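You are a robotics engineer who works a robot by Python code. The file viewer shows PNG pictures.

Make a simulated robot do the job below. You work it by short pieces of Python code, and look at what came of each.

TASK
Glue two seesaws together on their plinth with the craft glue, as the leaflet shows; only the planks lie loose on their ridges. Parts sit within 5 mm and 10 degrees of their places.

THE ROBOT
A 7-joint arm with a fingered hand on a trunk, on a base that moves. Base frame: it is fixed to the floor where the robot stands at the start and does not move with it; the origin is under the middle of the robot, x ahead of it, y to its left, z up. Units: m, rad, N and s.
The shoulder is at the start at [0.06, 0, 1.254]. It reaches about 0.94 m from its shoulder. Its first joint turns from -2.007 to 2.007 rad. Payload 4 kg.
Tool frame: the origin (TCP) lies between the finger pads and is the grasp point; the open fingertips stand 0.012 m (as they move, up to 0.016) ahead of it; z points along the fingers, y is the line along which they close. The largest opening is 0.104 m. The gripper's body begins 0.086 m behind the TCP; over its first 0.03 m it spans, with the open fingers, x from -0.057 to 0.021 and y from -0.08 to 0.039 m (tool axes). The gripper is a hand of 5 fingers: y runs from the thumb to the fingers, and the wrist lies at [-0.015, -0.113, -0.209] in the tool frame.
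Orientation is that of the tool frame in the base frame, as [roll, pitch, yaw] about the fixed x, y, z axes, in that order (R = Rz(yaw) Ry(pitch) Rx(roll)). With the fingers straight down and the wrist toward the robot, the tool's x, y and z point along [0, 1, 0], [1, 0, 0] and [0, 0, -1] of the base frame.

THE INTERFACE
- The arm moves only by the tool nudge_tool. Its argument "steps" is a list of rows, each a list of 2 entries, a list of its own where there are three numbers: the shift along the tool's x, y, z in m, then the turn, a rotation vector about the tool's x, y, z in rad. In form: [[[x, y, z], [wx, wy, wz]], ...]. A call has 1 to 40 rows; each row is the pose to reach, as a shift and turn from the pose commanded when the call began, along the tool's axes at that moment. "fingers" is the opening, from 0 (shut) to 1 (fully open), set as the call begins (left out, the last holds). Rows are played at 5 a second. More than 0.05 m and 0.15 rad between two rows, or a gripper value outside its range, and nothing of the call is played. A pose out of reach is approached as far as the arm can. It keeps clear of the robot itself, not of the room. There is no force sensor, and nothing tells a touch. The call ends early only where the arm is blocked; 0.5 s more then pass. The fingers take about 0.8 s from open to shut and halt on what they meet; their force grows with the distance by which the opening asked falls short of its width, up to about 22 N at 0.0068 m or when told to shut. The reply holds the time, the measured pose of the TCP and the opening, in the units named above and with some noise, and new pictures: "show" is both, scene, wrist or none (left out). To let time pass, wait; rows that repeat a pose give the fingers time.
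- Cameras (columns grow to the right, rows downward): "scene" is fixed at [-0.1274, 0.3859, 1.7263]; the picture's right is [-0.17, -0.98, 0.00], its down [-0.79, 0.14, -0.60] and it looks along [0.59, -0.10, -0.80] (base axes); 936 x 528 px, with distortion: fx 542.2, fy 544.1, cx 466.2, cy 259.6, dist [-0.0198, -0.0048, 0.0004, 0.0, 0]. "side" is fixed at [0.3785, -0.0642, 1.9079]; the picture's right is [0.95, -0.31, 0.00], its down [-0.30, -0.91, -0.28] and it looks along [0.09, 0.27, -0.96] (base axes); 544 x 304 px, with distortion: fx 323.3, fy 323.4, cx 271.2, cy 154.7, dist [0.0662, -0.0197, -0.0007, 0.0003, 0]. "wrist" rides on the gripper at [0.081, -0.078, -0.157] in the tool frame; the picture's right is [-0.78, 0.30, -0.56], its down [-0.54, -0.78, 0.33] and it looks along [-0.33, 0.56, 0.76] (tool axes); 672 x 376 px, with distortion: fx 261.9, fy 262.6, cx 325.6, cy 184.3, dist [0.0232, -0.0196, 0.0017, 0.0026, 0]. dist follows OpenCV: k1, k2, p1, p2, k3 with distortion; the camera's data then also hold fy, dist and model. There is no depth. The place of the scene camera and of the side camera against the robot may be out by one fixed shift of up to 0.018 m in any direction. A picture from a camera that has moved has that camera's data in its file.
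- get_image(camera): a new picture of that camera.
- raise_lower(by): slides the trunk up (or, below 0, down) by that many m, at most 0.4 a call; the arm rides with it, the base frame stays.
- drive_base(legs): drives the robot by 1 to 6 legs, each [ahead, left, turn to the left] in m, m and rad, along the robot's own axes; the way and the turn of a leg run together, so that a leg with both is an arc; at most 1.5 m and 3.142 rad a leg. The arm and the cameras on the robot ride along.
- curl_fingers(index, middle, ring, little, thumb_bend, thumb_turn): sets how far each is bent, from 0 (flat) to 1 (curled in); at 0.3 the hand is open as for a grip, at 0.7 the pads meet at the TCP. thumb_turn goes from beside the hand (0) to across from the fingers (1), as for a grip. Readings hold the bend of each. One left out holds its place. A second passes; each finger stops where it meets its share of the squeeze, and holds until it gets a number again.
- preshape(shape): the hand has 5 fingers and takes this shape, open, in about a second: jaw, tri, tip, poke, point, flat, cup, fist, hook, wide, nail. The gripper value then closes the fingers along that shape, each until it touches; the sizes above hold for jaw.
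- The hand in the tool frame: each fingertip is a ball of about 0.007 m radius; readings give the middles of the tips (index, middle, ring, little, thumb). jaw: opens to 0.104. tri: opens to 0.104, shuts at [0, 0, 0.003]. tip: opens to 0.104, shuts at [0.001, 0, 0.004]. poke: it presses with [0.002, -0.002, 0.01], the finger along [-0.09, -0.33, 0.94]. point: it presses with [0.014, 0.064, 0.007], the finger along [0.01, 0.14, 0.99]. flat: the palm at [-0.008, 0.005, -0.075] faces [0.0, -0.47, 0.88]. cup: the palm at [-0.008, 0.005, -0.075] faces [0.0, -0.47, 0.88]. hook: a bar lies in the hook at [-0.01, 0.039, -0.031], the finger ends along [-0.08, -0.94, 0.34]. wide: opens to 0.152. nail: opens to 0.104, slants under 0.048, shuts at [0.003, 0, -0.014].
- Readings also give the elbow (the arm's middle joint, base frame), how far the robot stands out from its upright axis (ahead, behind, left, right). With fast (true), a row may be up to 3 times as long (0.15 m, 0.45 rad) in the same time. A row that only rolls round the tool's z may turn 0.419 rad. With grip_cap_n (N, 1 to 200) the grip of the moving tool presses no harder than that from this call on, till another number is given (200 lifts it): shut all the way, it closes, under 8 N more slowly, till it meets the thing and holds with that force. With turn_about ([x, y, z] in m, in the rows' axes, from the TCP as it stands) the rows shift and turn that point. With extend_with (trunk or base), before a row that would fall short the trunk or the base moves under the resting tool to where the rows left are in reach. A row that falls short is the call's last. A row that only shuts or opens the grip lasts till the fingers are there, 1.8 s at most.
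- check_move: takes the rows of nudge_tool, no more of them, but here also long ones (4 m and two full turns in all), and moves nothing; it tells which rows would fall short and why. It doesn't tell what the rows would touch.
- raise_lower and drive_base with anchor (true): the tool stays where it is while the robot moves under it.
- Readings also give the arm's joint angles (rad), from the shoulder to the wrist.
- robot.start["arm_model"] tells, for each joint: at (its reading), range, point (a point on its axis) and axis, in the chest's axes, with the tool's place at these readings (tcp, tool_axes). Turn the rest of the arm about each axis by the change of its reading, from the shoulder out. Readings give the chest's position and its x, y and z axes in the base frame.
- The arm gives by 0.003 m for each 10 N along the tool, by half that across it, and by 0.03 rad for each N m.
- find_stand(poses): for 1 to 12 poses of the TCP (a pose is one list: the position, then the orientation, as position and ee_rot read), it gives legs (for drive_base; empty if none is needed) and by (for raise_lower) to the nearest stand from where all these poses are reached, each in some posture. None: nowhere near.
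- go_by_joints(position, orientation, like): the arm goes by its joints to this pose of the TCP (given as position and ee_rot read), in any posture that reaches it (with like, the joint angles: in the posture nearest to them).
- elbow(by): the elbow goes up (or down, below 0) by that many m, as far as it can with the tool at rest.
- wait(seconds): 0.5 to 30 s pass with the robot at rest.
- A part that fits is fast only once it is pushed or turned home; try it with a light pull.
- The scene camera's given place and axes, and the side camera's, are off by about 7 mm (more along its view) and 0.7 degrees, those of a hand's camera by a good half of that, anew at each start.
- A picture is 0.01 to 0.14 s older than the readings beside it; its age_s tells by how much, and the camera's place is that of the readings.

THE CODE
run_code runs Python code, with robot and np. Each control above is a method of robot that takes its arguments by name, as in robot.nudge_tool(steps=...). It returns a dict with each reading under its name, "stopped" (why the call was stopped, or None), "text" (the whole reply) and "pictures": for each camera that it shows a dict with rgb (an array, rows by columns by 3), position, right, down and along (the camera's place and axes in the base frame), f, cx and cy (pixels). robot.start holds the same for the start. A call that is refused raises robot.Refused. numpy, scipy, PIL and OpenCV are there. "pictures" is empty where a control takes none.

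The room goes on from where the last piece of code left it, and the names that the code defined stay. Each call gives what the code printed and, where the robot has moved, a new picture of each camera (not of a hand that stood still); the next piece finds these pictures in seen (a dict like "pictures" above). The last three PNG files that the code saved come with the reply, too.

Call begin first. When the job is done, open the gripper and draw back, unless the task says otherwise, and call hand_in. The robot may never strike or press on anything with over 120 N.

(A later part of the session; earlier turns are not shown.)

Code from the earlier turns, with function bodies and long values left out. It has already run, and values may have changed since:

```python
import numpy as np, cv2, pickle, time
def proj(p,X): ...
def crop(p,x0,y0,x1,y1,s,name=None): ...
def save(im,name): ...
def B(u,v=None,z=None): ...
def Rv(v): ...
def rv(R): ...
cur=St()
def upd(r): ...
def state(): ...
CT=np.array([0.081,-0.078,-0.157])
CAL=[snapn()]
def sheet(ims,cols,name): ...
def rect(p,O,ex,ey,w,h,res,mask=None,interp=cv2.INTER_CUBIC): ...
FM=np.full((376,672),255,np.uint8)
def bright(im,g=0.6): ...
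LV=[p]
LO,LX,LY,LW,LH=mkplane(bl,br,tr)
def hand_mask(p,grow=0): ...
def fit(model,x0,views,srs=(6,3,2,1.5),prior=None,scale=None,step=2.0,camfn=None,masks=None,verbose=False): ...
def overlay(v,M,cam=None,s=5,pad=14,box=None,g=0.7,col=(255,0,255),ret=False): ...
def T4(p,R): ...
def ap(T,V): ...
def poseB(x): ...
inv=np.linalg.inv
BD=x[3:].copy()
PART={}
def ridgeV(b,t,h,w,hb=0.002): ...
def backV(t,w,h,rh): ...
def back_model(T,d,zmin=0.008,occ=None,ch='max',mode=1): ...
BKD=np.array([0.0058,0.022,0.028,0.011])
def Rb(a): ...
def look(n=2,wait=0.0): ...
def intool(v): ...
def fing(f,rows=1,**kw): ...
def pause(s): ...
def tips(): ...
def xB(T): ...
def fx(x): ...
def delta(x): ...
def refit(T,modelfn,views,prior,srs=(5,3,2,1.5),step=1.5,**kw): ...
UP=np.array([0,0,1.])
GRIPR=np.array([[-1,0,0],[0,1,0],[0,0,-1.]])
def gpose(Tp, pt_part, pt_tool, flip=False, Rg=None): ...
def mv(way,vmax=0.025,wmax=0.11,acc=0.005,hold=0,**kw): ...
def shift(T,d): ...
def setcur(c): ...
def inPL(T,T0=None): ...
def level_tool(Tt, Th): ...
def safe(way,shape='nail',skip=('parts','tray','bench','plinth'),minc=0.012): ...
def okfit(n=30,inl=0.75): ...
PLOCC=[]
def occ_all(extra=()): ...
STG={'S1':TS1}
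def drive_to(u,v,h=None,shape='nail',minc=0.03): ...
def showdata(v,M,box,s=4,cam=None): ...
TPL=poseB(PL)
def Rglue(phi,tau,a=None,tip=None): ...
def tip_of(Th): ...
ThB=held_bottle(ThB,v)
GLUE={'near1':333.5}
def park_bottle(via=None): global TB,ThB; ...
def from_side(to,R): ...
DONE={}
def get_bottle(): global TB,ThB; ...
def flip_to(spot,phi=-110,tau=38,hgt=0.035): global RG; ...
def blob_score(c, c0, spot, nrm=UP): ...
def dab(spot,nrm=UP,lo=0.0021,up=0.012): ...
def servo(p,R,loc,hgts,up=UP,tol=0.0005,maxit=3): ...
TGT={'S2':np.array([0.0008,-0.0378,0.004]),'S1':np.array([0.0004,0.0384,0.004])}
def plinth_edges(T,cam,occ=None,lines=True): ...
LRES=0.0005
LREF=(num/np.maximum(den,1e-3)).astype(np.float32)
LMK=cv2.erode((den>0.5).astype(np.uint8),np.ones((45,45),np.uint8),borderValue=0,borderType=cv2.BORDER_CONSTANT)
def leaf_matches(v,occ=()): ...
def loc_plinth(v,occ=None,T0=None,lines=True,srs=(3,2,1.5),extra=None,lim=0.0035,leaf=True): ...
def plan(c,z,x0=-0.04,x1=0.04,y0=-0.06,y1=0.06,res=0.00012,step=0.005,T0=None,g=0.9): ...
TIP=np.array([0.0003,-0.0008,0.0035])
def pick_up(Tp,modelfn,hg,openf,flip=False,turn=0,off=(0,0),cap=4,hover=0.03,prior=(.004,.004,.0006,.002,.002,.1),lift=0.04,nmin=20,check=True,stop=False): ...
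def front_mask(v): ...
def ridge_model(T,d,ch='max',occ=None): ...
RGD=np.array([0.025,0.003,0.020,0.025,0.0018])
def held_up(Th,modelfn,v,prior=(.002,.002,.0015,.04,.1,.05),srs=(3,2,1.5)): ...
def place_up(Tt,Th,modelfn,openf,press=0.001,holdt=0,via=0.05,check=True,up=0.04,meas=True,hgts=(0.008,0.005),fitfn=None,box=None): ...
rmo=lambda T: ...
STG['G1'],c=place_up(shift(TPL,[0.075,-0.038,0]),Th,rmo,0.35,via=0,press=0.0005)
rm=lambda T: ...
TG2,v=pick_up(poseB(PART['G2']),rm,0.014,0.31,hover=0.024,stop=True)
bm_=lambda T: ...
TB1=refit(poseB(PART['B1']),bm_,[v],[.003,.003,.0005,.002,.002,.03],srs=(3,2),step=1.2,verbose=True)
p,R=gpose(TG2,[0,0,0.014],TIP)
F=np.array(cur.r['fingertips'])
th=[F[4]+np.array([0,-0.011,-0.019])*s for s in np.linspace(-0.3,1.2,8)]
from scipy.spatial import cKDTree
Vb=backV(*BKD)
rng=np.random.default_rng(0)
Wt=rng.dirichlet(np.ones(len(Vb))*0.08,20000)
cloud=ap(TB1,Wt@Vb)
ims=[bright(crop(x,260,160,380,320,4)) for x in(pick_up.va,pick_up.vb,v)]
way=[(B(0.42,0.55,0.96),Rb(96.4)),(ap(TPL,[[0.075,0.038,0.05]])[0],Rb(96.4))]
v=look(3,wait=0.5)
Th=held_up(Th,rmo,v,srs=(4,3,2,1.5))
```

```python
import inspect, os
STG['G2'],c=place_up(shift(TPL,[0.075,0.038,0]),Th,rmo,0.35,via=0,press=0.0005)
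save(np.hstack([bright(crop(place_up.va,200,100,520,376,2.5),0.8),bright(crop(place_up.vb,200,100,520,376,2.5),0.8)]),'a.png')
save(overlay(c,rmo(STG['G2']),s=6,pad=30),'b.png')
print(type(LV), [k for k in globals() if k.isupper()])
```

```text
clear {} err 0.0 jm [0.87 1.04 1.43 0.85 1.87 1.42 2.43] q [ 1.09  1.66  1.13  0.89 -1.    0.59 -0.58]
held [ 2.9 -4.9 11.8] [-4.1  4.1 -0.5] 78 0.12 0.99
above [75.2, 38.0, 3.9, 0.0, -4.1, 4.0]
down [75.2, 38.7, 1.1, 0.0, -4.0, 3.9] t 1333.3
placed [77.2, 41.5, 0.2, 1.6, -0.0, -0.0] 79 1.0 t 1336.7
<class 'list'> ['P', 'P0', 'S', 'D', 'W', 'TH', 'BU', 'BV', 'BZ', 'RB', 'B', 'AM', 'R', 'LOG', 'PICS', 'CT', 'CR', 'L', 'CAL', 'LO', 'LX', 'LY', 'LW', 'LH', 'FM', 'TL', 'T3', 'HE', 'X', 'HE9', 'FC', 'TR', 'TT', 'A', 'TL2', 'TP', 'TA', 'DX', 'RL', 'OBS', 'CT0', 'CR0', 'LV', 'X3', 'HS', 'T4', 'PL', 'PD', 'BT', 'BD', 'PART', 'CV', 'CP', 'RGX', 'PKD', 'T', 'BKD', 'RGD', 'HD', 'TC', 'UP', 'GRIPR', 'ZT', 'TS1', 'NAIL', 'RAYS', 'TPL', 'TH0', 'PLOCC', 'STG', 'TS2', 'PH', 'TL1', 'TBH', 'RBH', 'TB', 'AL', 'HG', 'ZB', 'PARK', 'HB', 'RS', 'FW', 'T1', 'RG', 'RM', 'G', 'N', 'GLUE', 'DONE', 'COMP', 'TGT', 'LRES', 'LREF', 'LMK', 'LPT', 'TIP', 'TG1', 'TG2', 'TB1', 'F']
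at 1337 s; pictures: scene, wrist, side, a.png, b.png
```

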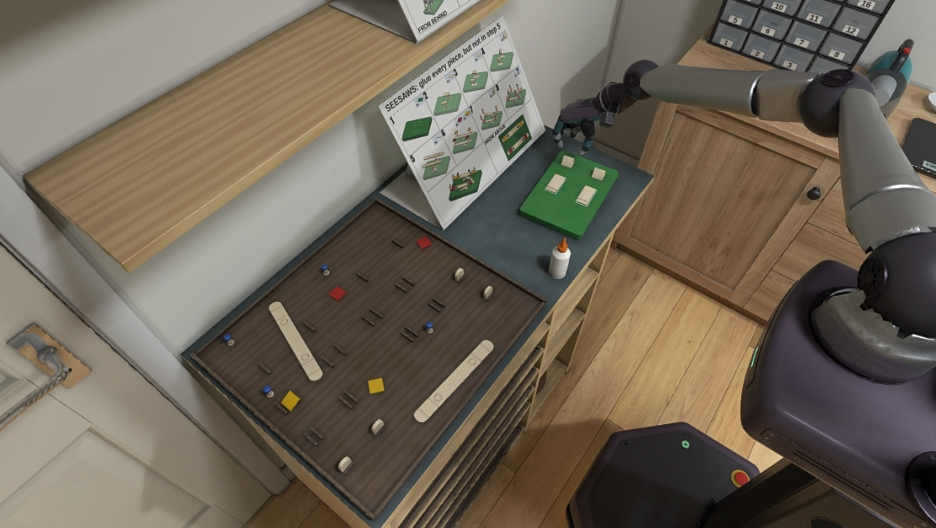

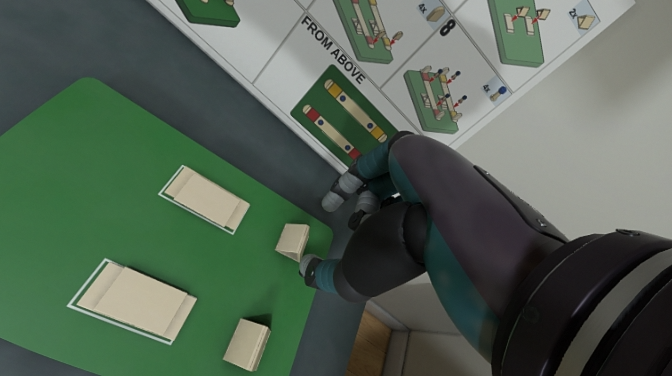

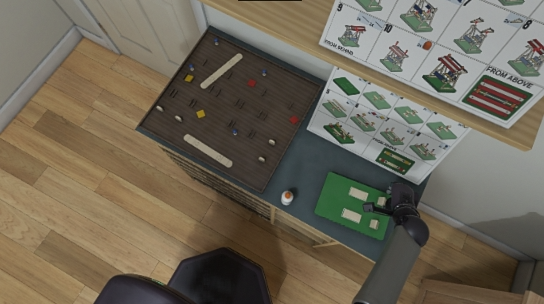

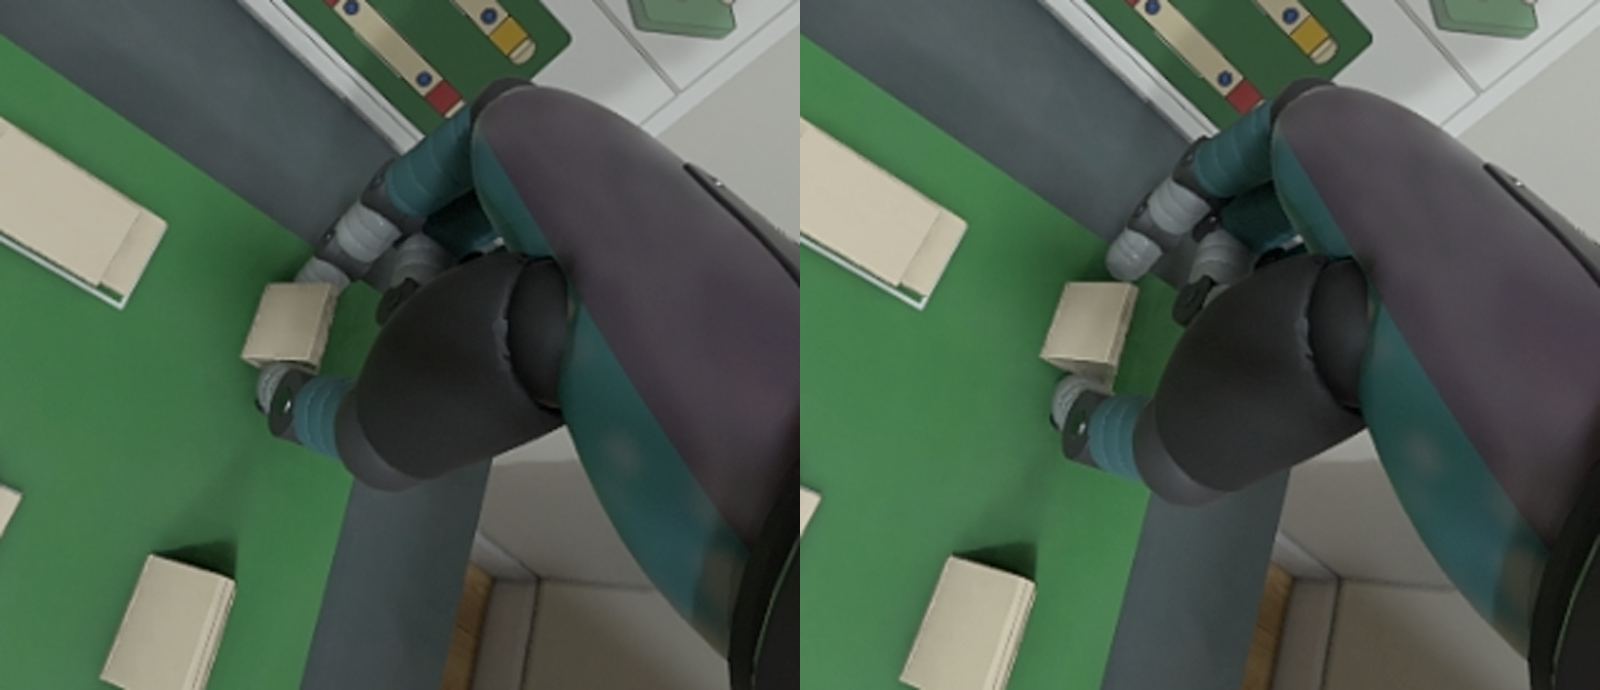

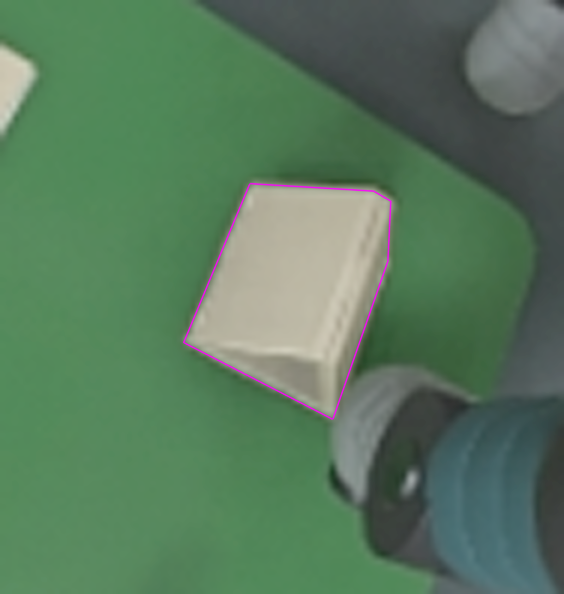

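```python
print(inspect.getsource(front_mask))
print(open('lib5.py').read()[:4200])
T=STG['G2']
for nm,v in(('va',place_up.va),('vb',place_up.vb)):
    c_=loc_plinth(v,occ=occ_all([m['V'] for m in rmo(T)]))
    for pr in ([.003,.003,.0002,.004,.004,.1],[.003,.003,.0002,.1,.1,.1],[.003,.003,.01,.1,.1,.1]):
        T2=refit(shift(T,[0,0,-0.0002]),rmo,[c_],pr,srs=(3,2,1.5),step=1.2,masks=[front_mask(v)])
        print(nm,inPL(T2),fit.n,round(fit.med,2),'in tool',np.round((inv(c_['T'])@T2)[:3,3]*1000,1))
for pr in ([.003,.003,.01,.004,.004,.1],[.003,.003,.01,.1,.1,.1]):
    print(inPL(refit(T,rmo,[c],pr,srs=(3,2,1.5),step=1.2)),fit.n,fit.med)
```

```text
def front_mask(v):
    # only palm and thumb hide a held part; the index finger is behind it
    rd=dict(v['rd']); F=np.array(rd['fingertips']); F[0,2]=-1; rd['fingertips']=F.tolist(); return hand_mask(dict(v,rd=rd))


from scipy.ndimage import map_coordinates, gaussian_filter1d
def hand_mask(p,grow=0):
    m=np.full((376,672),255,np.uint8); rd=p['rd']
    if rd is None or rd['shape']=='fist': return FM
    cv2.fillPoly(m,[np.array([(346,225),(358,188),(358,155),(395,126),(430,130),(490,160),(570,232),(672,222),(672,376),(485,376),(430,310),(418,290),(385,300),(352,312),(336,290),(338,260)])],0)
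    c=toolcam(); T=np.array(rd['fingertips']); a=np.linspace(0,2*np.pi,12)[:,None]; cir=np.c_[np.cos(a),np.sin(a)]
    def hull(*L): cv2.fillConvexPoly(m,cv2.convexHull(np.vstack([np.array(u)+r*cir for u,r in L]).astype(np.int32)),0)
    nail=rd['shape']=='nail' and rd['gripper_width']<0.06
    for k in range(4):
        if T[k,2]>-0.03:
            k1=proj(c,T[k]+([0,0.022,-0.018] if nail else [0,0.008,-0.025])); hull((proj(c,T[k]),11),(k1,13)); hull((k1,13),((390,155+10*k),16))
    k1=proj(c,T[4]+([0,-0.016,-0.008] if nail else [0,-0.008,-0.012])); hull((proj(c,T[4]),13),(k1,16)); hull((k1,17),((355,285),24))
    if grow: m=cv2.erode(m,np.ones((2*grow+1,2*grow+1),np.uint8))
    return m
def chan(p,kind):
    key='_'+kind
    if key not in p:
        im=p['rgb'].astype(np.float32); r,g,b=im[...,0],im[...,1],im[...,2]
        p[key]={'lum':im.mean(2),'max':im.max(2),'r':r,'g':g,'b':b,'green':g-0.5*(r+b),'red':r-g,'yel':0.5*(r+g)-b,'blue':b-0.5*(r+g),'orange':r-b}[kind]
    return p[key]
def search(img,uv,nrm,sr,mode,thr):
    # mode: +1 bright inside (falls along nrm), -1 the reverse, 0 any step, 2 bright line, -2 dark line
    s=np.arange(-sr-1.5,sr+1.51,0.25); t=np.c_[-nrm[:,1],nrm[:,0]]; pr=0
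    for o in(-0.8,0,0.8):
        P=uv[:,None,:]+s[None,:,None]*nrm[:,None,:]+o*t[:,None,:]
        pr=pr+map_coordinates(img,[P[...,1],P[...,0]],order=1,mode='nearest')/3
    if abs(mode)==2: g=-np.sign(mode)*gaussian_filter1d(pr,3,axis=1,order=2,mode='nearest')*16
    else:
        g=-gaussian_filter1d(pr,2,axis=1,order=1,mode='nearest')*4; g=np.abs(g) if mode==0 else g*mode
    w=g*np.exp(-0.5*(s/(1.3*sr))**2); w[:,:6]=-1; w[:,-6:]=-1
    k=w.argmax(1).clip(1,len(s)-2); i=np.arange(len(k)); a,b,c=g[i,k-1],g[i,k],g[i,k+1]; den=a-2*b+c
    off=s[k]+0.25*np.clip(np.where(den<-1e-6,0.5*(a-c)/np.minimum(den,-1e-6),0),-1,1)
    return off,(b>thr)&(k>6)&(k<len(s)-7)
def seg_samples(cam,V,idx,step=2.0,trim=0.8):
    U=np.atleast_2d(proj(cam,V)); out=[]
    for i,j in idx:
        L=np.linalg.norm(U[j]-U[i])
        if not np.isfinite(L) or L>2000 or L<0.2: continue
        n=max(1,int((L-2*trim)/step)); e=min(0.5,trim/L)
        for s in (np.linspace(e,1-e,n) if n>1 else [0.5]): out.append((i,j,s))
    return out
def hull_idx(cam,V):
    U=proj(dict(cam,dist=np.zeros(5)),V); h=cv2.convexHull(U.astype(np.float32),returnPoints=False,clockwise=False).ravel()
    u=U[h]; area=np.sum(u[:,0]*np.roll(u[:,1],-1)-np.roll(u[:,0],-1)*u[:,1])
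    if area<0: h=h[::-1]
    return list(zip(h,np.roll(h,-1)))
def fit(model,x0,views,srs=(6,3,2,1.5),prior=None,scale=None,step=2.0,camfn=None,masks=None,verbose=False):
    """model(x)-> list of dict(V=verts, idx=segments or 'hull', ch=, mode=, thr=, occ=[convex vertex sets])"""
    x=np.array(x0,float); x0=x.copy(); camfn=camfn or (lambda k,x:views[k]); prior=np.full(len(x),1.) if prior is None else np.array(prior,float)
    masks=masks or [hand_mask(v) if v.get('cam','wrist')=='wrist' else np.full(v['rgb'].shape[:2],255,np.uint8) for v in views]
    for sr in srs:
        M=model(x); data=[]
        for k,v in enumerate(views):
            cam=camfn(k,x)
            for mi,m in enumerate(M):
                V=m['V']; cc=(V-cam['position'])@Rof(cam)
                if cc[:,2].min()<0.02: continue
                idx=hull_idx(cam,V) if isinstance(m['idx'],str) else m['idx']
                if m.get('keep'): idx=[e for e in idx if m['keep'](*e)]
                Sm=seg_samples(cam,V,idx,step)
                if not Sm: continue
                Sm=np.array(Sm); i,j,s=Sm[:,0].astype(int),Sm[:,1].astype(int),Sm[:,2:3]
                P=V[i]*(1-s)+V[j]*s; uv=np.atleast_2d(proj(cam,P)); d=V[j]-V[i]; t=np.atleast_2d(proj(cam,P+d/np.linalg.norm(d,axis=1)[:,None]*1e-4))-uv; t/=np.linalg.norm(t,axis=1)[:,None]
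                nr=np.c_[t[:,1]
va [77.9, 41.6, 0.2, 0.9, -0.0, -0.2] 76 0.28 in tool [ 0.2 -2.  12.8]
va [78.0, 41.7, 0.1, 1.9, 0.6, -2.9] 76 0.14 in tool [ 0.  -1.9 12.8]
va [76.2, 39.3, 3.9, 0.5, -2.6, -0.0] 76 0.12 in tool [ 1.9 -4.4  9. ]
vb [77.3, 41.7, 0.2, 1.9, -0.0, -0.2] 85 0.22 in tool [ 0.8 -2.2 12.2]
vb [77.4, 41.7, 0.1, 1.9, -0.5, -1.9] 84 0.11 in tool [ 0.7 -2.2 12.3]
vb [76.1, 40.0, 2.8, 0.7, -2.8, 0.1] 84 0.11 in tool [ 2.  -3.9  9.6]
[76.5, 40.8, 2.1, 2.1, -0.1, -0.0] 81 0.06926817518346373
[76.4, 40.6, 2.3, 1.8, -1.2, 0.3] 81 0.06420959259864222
at 1337 s; pictures: none, as the robot has not moved
```

```python
def scaled(T,s,cz):
    S_=np.eye(4); S_[:3,:3]*=1+s; S_[2,3]=-s*cz; return T@S_
def refit_s(T,modelfn,views,prior,cz=0.008,srs=(3,2,1.5),step=1.2,ps=0.03,**kw):
    x=fit(lambda x:modelfn(scaled(T@delta(x),x[6],cz)),np.zeros(7),views,srs=srs,prior=list(prior)+[ps],step=step,**kw); refit_s.s=x[6]; return T@delta(x)
def tipmid(v=None):
    F=np.array((cur.r if v is None else v['rd'])['fingertips']); return (F[0]+F[4])/2
def held_up(Th,modelfn,v,prior=(.0012,.0012,.0003,.05,.08,.05),srs=(3,2,1.5)):
    Th=refit_s(Th,modelfn,[intool(v)],prior,srs=srs,masks=[front_mask(v)])
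    print('held',np.round(Th[:3,3]*1000,1),np.round(np.degrees(rv((GRIPR.T@Th[:3,:3]))),1),fit.n,round(fit.med,2),round(fit.inl,2),'s %.3f'%refit_s.s,'mid',np.round(tipmid(v)*1000,1)); return Th
print(np.round(tipmid(place_up.va)*1000,1),np.round(tipmid(place_up.vb)*1000,1))
STG['G2']=shift(STG['G2'],[0,0,-0.0002])
Th0,v=pick_up(STG['G2'],rmo,0.0135,0.35,cap=3,hover=0.025,prior=(.004,.004,.0001,.002,.002,.1),lift=0.025)
print(np.round(Th0[:3,3]*1000,1))
for vv in(pick_up.va,pick_up.vb,v): Th=held_up(Th0,rmo,vv)
save(np.hstack([overlay(vv,rmo(Th),cam=intool(vv),s=6,box=(270,190,360,280)) for vv in(pick_up.va,pick_up.vb,v)]),'a.png')
```

```text
[ 0.1 -2.2  3.4] [0.  0.8 2.2]
clear {} err 0.0002 jm [0.84 1.05 1.41 0.85 1.87 1.36 2.39] q [ 1.09  1.65  1.15  0.89 -0.99  0.62 -0.61]
hover [0.551, 0.5604, 0.8415, 8.1, -0.0, -0.1] 78 0.17 0.0375
low [ -0.6   0.8 -12.9]
at [-1.6 -0.6  1. ]
w 0.0191 0.0183 [[-0.6, 18.5, 4.1], [0.1, -17.3, 2.9]]
[ 0.6 -0.2 16. ]
held [ 1.9 -0.3 16. ] [-1.   0.7 -0.1] 96 0.09 0.99 s 0.008 mid [-0.2 -0.6  3.4]
held [ 0.9 -0.6 16. ] [-0.8  1.2 -0.3] 74 0.08 1.0 s 0.012 mid [-0.2  0.6  3.5]
held [ 1.  -0.7 16. ] [-0.6  1.1 -0.1] 75 0.13 1.0 s 0.014 mid [-0.2  0.6  3.5]
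at 1345 s; pictures: scene, wrist, side, a.png
```

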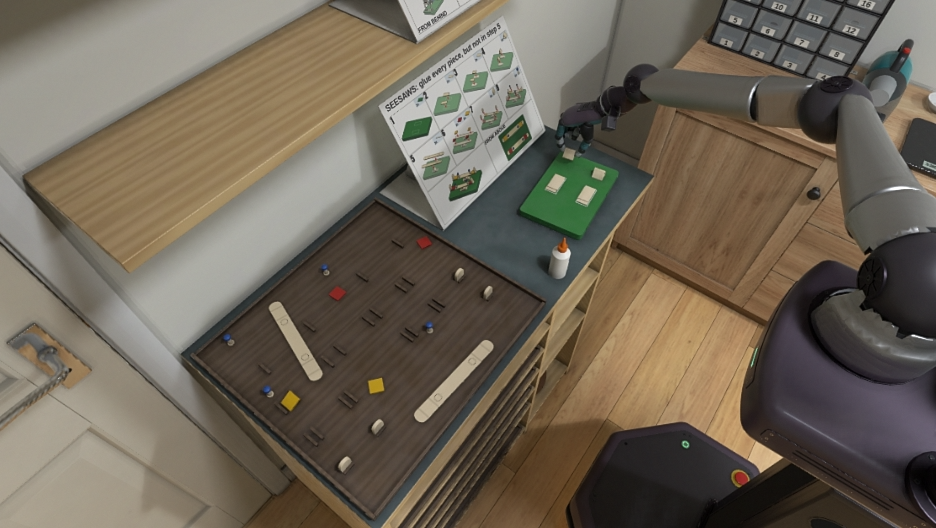

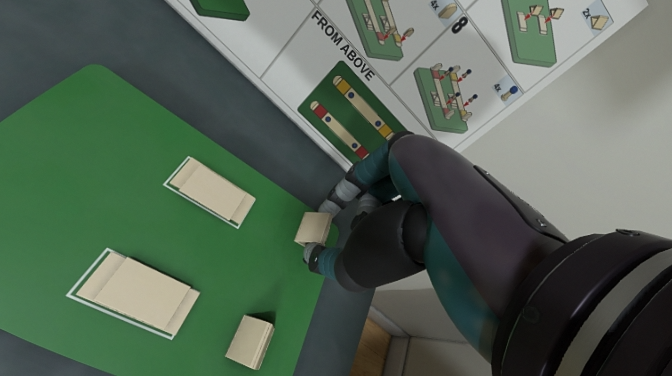

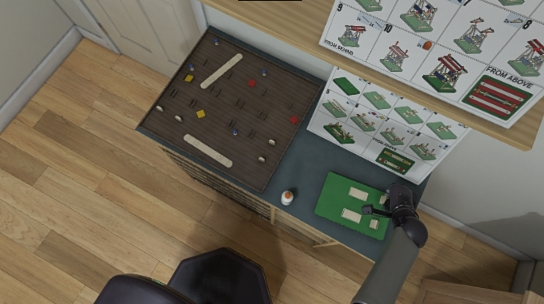

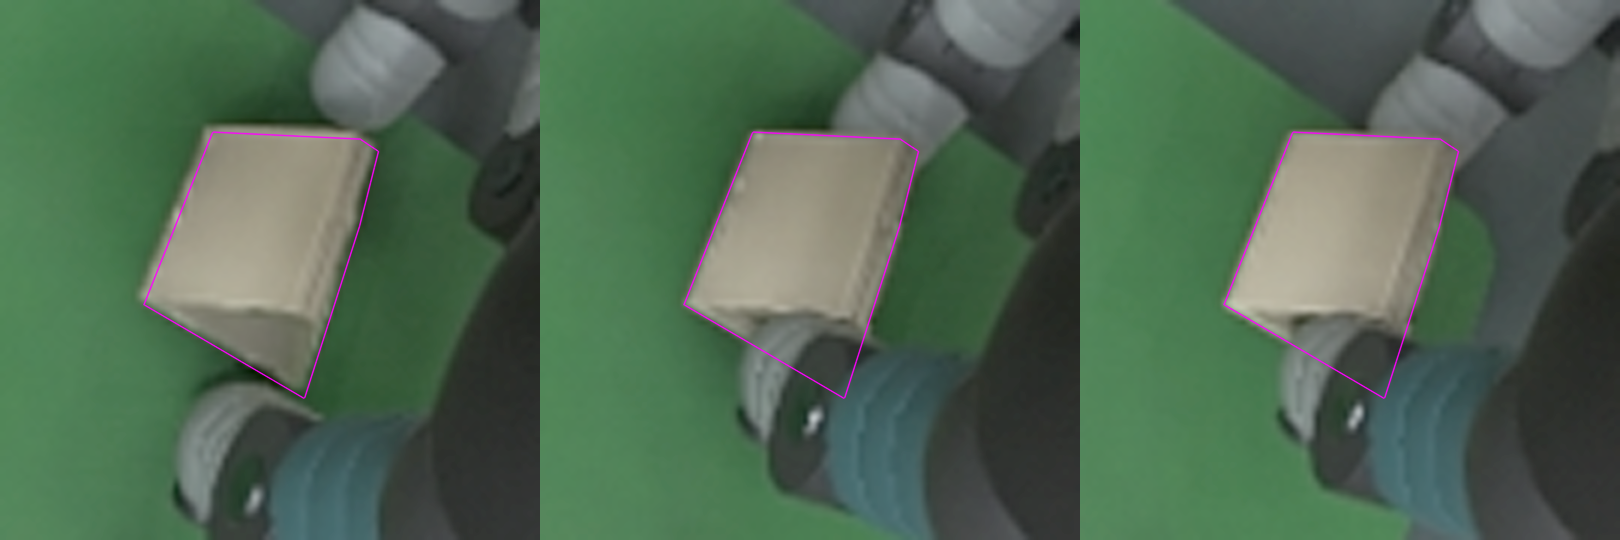

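```python
STG['G2'],c=place_up(shift(TPL,[0.075,0.038,0]),Th,rmo,0.35,via=0,press=0.0007,fitfn=None)
for nm,v in(('va',place_up.va),('vb',place_up.vb)):
    c_=loc_plinth(v,occ=occ_all([m['V'] for m in rmo(STG['G2'])]))
    T2=refit_s(shift(TPL,[0.075,0.038,0]),rmo,[c_],[.003,.003,.0001,.004,.004,.1],masks=[front_mask(v)]); print(nm,inPL(T2),refit_s.s)
T2=refit_s(shift(TPL,[0.075,0.038,0]),rmo,[c],[.003,.003,.0001,.004,.004,.1]); print(inPL(T2),refit_s.s); STG['G2']=T2
```

```text
clear {} err 0.0 jm [0.85 1.05 1.42 0.89 1.84 1.42 2.45] q [ 1.11  1.65  1.14  0.92 -1.03  0.59 -0.55]
held [ 1.  -0.8 16. ] [-0.6  0.2 -0.2] 74 0.1 0.99 s 0.010 mid [-0.2  0.6  3.5]
above [75.2, 37.7, 5.5, -0.3, -0.4, 0.4]
down [75.3, 38.2, -1.2, -0.4, -0.3, 0.4] t 1348.6
placed [75.1, 38.3, 0.2, 0.1, -0.0, -0.1] 84 0.99 t 1352.0
va [75.6, 38.7, 0.0, -0.4, 0.0, 0.0] 0.00781617440788486
vb [75.3, 38.5, 0.0, 0.6, -0.0, 0.0] 0.014576680355727262
[75.2, 38.5, 0.0, 0.2, -0.0, 0.0] 0.012839098769354244
at 1352 s; pictures: scene, wrist, side
```

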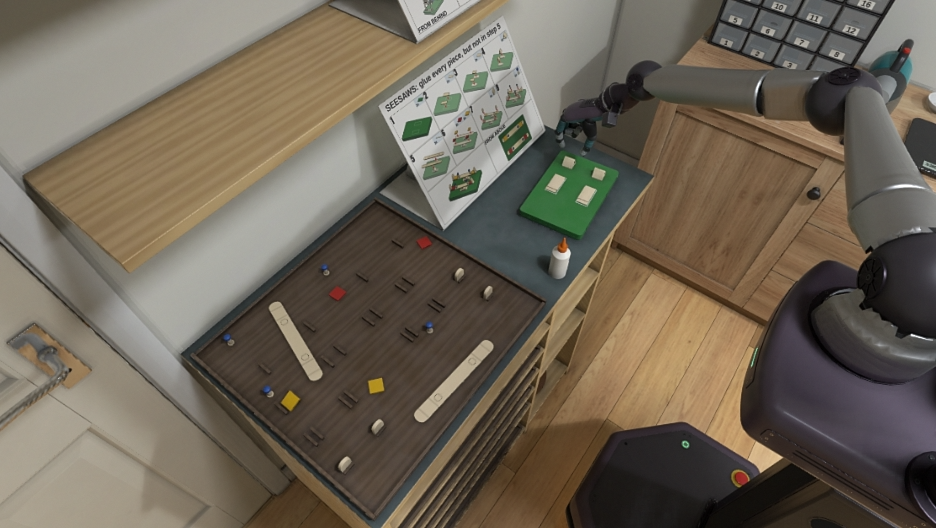

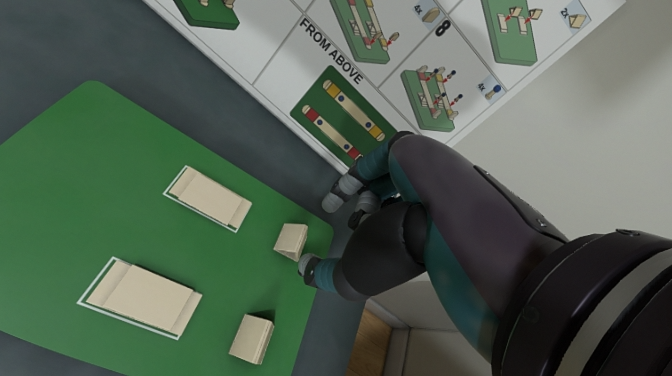

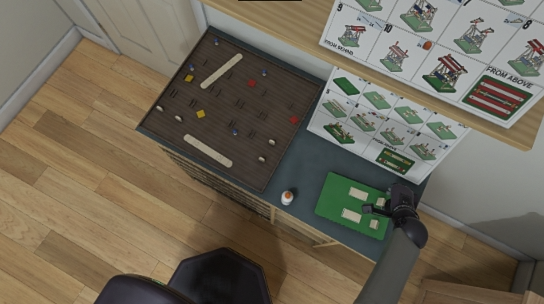

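```python
print(type(LREF),getattr(LREF,'shape',None),LRES,type(LMK),len(LV),GLUE, {k:inPL(T) for k,T in DONE.items()},TGT.keys() if isinstance(TGT,dict) else TGT)
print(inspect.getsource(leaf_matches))
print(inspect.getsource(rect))
```

```text
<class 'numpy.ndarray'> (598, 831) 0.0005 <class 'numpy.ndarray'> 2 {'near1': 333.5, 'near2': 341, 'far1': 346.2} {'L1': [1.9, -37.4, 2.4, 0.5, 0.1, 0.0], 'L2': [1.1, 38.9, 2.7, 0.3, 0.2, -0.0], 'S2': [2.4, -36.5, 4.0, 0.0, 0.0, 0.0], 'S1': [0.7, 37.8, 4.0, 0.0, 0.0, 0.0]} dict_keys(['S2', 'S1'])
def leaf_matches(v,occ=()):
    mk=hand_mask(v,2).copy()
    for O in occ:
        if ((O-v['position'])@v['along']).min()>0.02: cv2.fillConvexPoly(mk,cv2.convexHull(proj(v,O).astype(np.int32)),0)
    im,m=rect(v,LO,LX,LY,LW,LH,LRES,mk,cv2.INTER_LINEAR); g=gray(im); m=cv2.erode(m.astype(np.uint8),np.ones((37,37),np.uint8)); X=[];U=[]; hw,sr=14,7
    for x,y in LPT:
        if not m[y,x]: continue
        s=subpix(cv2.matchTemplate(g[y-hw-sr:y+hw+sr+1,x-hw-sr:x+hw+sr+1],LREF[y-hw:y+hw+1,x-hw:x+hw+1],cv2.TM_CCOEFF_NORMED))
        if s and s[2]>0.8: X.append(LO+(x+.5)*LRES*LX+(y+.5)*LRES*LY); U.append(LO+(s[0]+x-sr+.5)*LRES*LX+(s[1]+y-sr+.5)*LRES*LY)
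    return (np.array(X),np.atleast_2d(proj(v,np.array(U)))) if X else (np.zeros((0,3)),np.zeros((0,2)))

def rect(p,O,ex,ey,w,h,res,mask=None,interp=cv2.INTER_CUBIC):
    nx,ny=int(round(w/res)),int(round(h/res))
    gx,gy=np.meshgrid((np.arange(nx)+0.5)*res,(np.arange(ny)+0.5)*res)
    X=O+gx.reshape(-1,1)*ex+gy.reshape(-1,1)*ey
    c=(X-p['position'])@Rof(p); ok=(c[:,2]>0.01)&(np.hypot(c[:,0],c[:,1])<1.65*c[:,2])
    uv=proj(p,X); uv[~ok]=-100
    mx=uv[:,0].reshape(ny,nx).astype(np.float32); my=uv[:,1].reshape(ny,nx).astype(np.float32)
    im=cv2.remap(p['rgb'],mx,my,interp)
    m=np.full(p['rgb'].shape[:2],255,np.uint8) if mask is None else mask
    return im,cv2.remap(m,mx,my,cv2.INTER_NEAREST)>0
at 1352 s; pictures: none, as the robot has not moved
```

```python
res=0.00022
acc=0;wsum=0
cands=[v for v in LV]+[c,place_up.va,place_up.vb]+[p for p in CAL]
for v in cands:
    try:
        mk=hand_mask(v,3) if v.get('rd') else FM
    except Exception as e: mk=FM
    im,m=rect(v,LO,LX,LY,LW,LH,res,mk)
    ny,nx=m.shape; gx,gy=np.meshgrid((np.arange(nx)+.5)*res,(np.arange(ny)+.5)*res); X=LO+gx[...,None]*LX+gy[...,None]*LY
    d=X-v['position']; dist=np.linalg.norm(d,axis=2); n=np.cross(LX,LY); w=m*(np.abs(d@n)/dist**3)**4
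    if v in () : pass
    if 'T' not in v and not any(v is l for l in LV): continue
    acc=acc+im*w[...,None]; wsum=wsum+w
im=(acc/np.maximum(wsum,1e-12)[...,None]).astype(np.uint8)
save(bright(im,0.8),'a.png'); print(im.shape)
```

```text
(1358, 1889, 3)
at 1352 s; pictures: a.png
```

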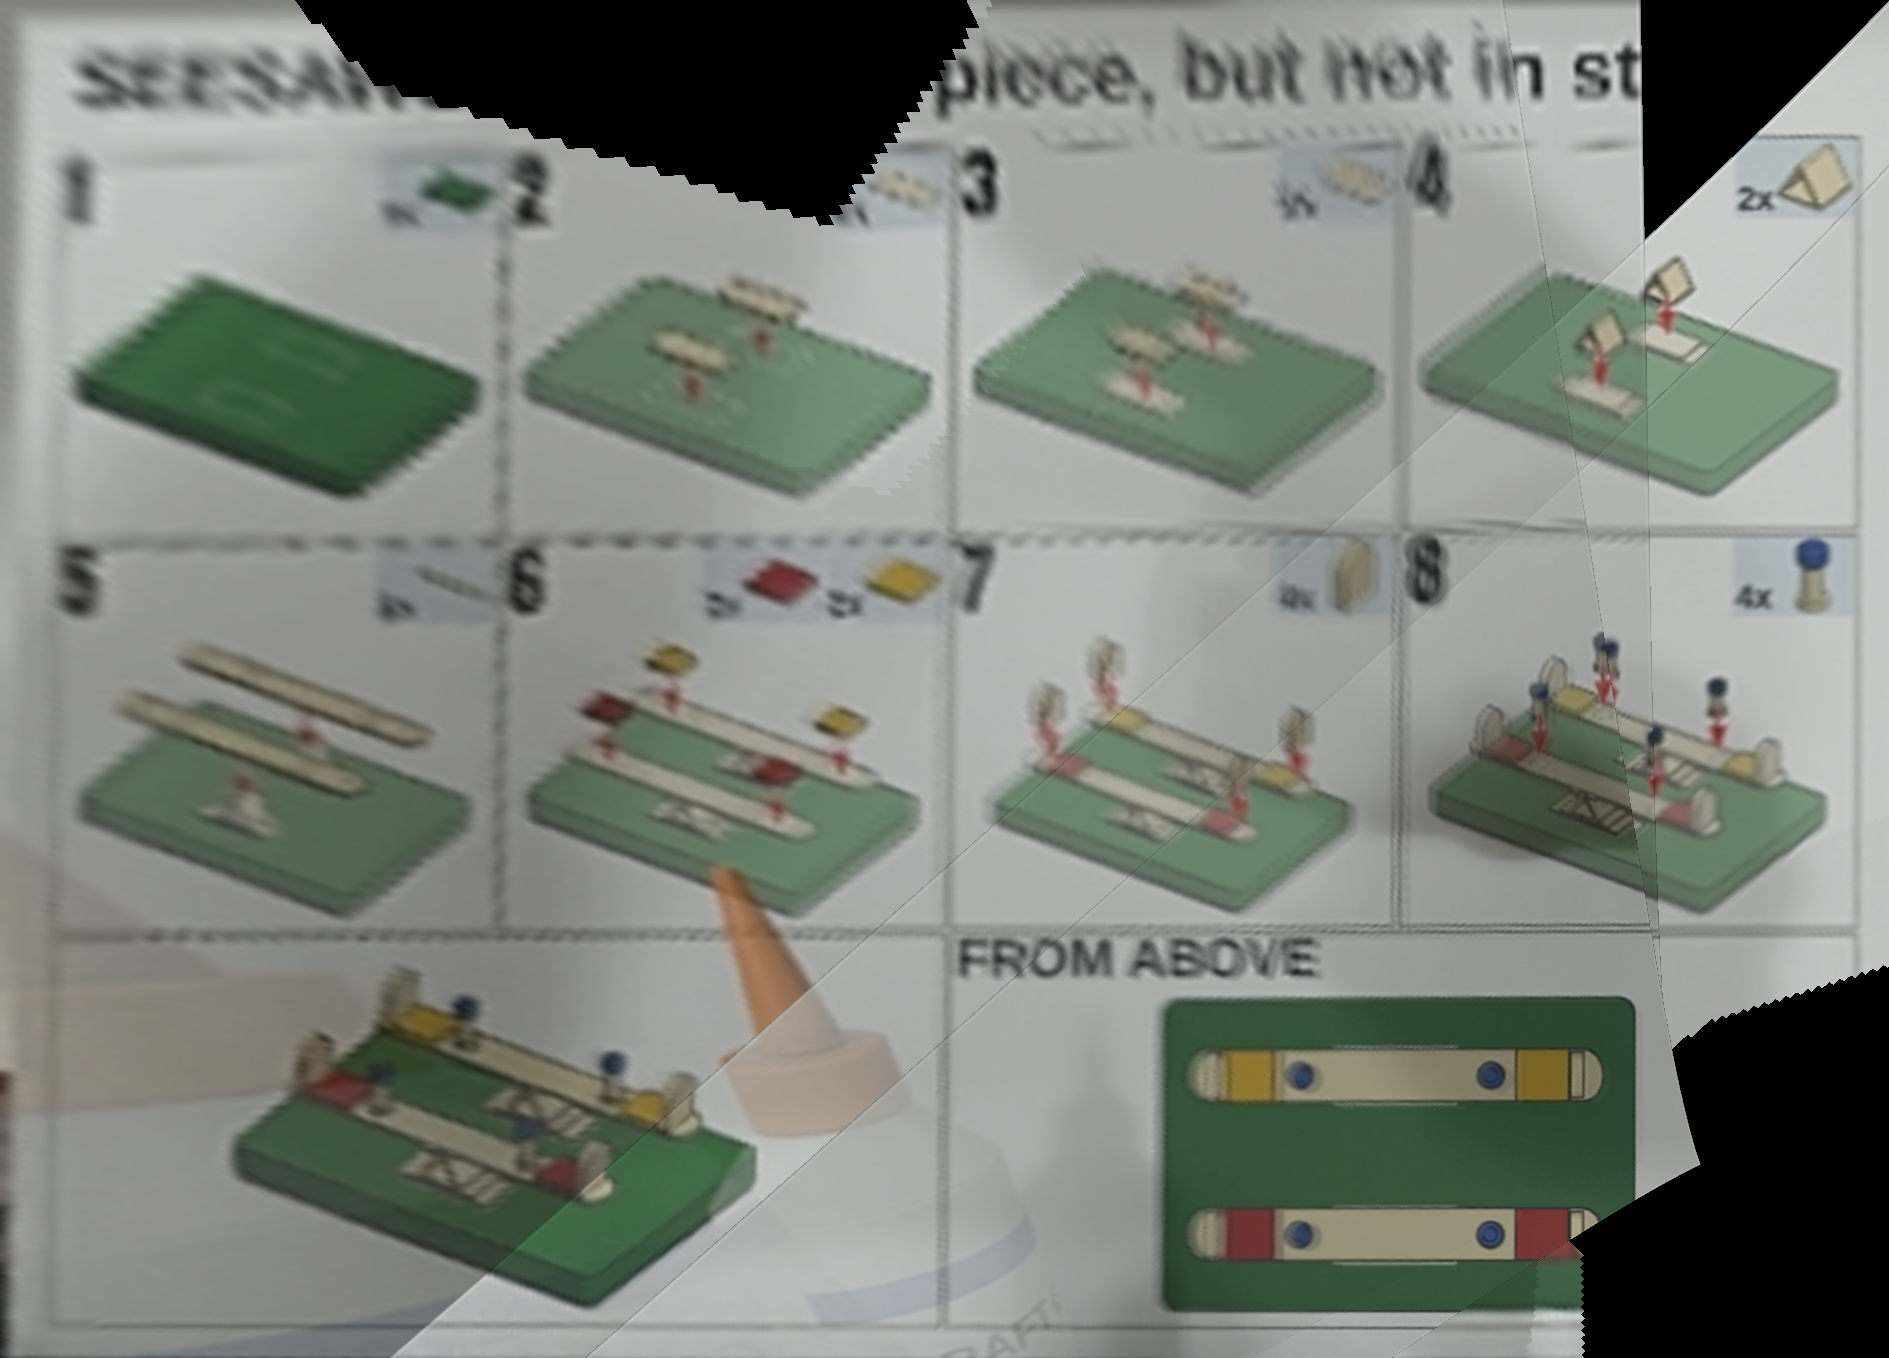

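```python
PLOCC0=list(PLOCC)
def hullv(mf,T,g=0.002):
    V=np.vstack([m['V'] for m in mf(T)]); c=V.mean(0); d=V-c; return V+d/np.linalg.norm(d,axis=1)[:,None]*g
OCC={'G1':hullv(rmo,STG['G1']),'G2':hullv(rmo,STG['G2'])}
def occ_all(extra=(),skip=()): return list(PLOCC)+[o for k,o in OCC.items() if k not in skip]+list(extra)
RGt=Rglue(-110,38,ThB[:3,2]); tp=tip_of(ThB)
print('bottle axis (plinth)',TPL[:3,:3].T@RGt@ThB[:3,2],BD)
for nm,pt in dict(tcp=[0,0,0],cam=CT,palm=[-0.008,0.005,-0.075],little=[-0.043,0.03,-0.019],wrist=[-0.015,-0.113,-0.209],base=ThB[:3,3]).items():
    print(nm,np.round(TPL[:3,:3].T@RGt@(np.array(pt)-tp)*1000))
mv([(cur.p+UP*0.06,None)])
get_bottle(); state()
```

```text
bottle axis (plinth) [-0.2741 -0.5513 -0.788 ] [0.0182 0.0674 0.0776 0.0091 0.0877 0.0054 0.1112 0.0013]
tcp [15. 37. 51.]
cam [ -74. -133.   28.]
palm [-53.   7.  67.]
little [-20.  68.  82.]
wrist [-108. -148.  136.]
base [30. 61. 88.]
clear {'bench': 0.044, 'plinth': 0.067, 'bottle': 0.041} err 0.0 jm [0.41 0.72 1.42 0.36 1.88 0.7  2.53] q [ 1.52  1.99  0.55  2.04 -0.86 -1.28  0.3 ]
bottle at [0.2764, 0.4249, 0.8189]
t 1370.2 tcpB [0.2794 0.4217 0.9077] rpy [-179.5  -72.    62.9] w 0.0302 q [ 1.24  1.88  0.66  2.03 -0.62 -1.39  0.36] elbowB [0.515 0.083 1.149] chest z 1.2549
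at 1370 s; pictures: scene, wrist, side
```

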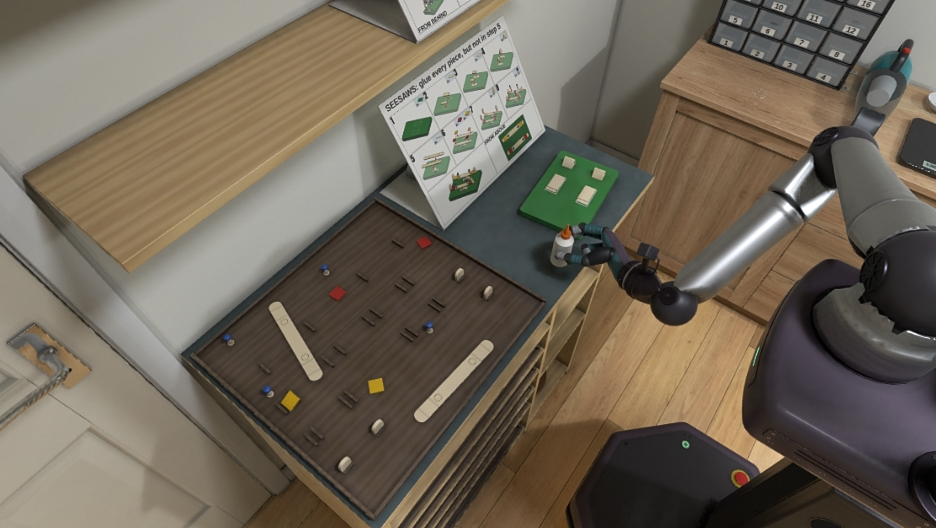

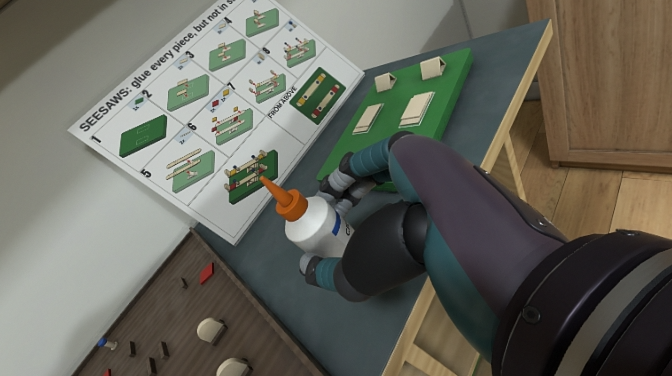

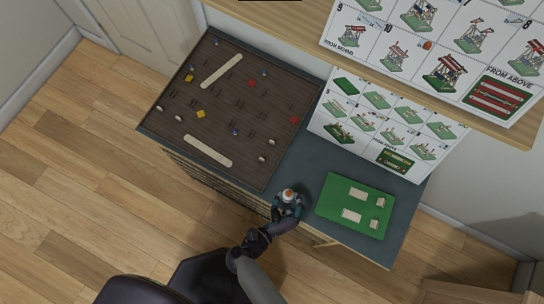

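```python
TGT['G2']=shift(TPL,[0.0003,0.0378,0.004]); TGT['G1']=shift(TPL,[0.001,-0.0374,0.004])
c=flip_to(TGT['G2'][:3,3])
c1,t1=dab(TGT['G2'][:3,3]); c2,t2=dab(TGT['G1'][:3,3]); GLUE['G2']=t1; GLUE['G1']=t2
def spotcrop(v,P,r=45,s=5):
    u=proj(v,P).astype(int); return bright(crop(v,u[0]-r,u[1]-r,u[0]+r,u[1]+r,s),0.9)
save(np.hstack([spotcrop(c1,TGT['G2'][:3,3]),spotcrop(c2,TGT['G1'][:3,3])]),'a.png')
```

```text
clear {'bench': 0.068, 'plinth': 0.051} err 0.0002 jm [0.69 0.88 1.83 0.5  2.28 0.62 1.45] q [ 0.39  1.28 -0.07  1.5  -0.21 -0.84 -1.56]
dab h 2.1 off [-0.7  0.3] t 1381.5 change 1.27
dab h 1.8 off [-0.7  1.1] t 1386.5 change 1.37
at 1388 s; pictures: scene, wrist, side, a.png
```

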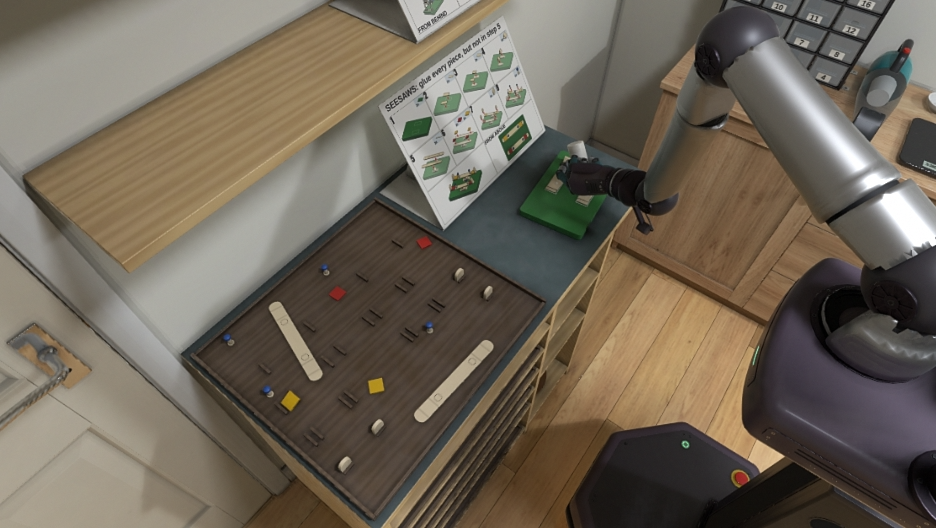

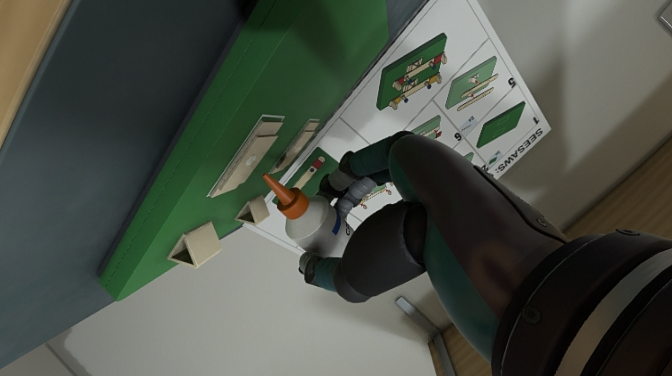

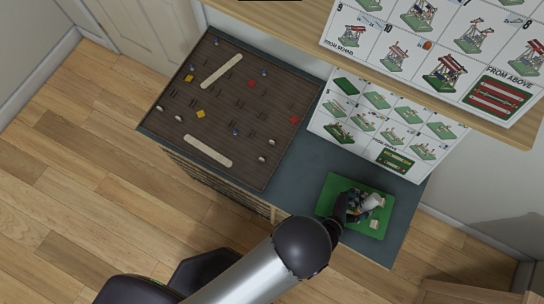

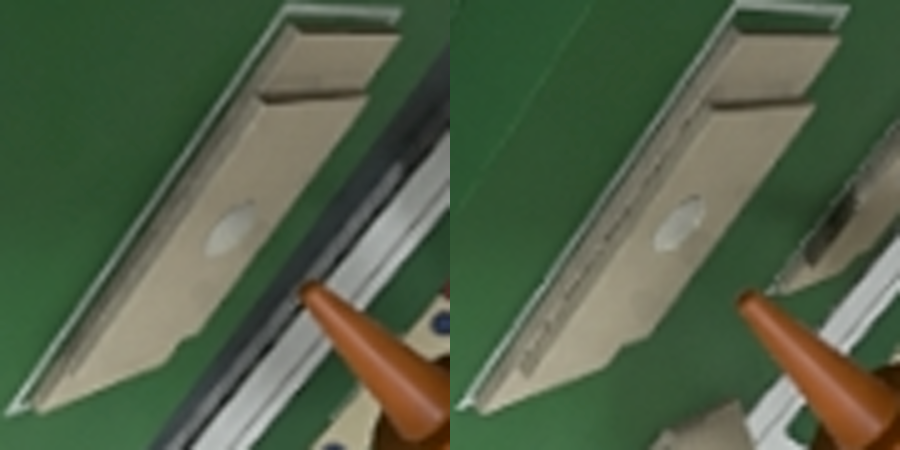

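```python
park_bottle()
RP=Rb(96.4)
from_side(ap(STG['G2'],[[0,0,0.085]])[0],RP)
upd(robot.preshape(shape='tip'))
def get_ridge(k):
    Th0,v=pick_up(STG[k],rmo,0.0135,0.35,cap=3,hover=0.025,prior=(.004,.004,.0001,.002,.002,.1),lift=0.025)
    OCC.pop(k,None); held_up(Th0,rmo,pick_up.vb); return held_up(Th0,rmo,v),v
Th,v=get_ridge('G2'); print(cur.t)
```

```text
parked [0.2762, 0.4242, 0.8193, 0.0, -0.9, -0.1] 191 0.93 t 1400.6
clear {'bench': 0.066, 'bottle': 0.041} err 0.0002 jm [0.61 0.93 1.81 0.36 0.51 0.56 1.28] q [ 0.71  1.28  0.07  0.98 -2.35 -0.56  1.72]
clear {} err 0.0002 jm [0.8  1.02 1.28 0.91 1.67 1.31 2.52] q [ 1.14  1.69  1.27  0.94 -1.19  0.66 -0.48]
hover [0.55, 0.5577, 0.8415, 6.3, -0.0, -0.0] 75 0.19 0.0354
low [  0.4   1.2 -13.7]
at [-0.3 -0.3  0.5]
w 0.0239 0.0239 [[0.0, 17.5, 4.4], [-0.5, -18.7, 1.8]]
held [ 0.5 -1.1 16.5] [-0.4  0.9 -0.6] 76 0.11 0.99 s 0.016 mid [-0.2 -0.6  3.1]
held [ 0.4 -1.2 16.5] [-1.   0.8 -0.9] 76 0.09 1.0 s 0.022 mid [-0.2 -0.6  3.1]
1415.7
at 1416 s; pictures: scene, wrist, side
```

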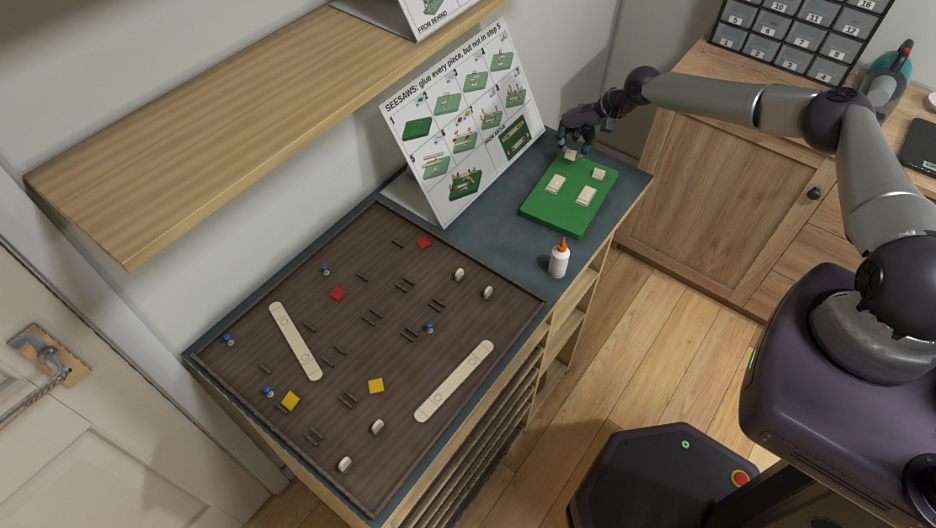

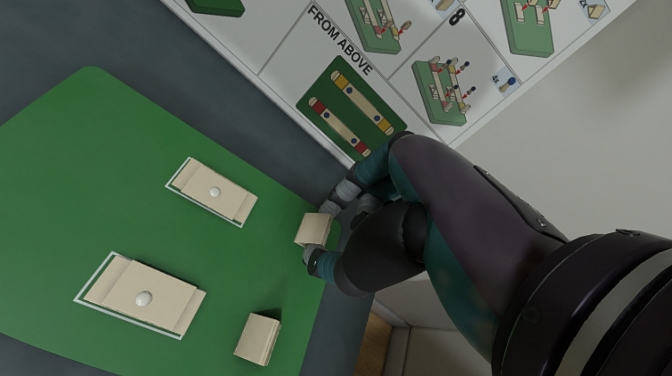

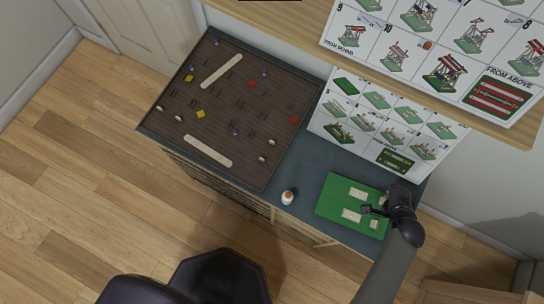

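```python
def ridge_top(T,ch='orange'):
    # only the edges that stand against the green or the dark: upper outline and the near end's slants
    V=ridgeV(*RGD); 
    return [dict(V=ap(T,V),idx='hull',ch=ch,mode=1,thr=6,occ=[PLOCC[i] for i in range(len(PLOCC))],og=0)]
T,c=place_up(TGT['G2'],Th,rmo,0.35,via=0,press=0.0013,holdt=3,meas=False,up=0.035)
DONE['G2']=T; OCC['G2']=hullv(rmo,TGT['G2']); cG2=c
im1=np.hstack([overlay(vv,rmo(TGT['G2']),cam=cc,s=6,box=(265,185,355,275)) for vv,cc in((place_up.va,loc_plinth(place_up.va,occ=occ_all())),(place_up.vb,loc_plinth(place_up.vb,occ=occ_all())))]); save(im1,'a.png')
save(overlay(c,rmo(TGT['G2']),s=6,pad=30),'b.png')
```

```text
clear {} err 0.0 jm [0.81 1.04 1.35 1.01 1.54 1.41 2.63] q [ 1.14  1.6   1.13  1.2  -1.33  0.5  -0.16]
above [1.5, 37.3, 6.4, -0.3, -1.2, 0.6]
down [1.9, 38.0, 3.4, -0.4, -1.2, 0.5] t 1421.2
placed [2.1, 36.4, 4.0, -0.7, 0.0, 0.0] 39 0.74 t 1427.2
at 1427 s; pictures: scene, wrist, side, a.png, b.png
```

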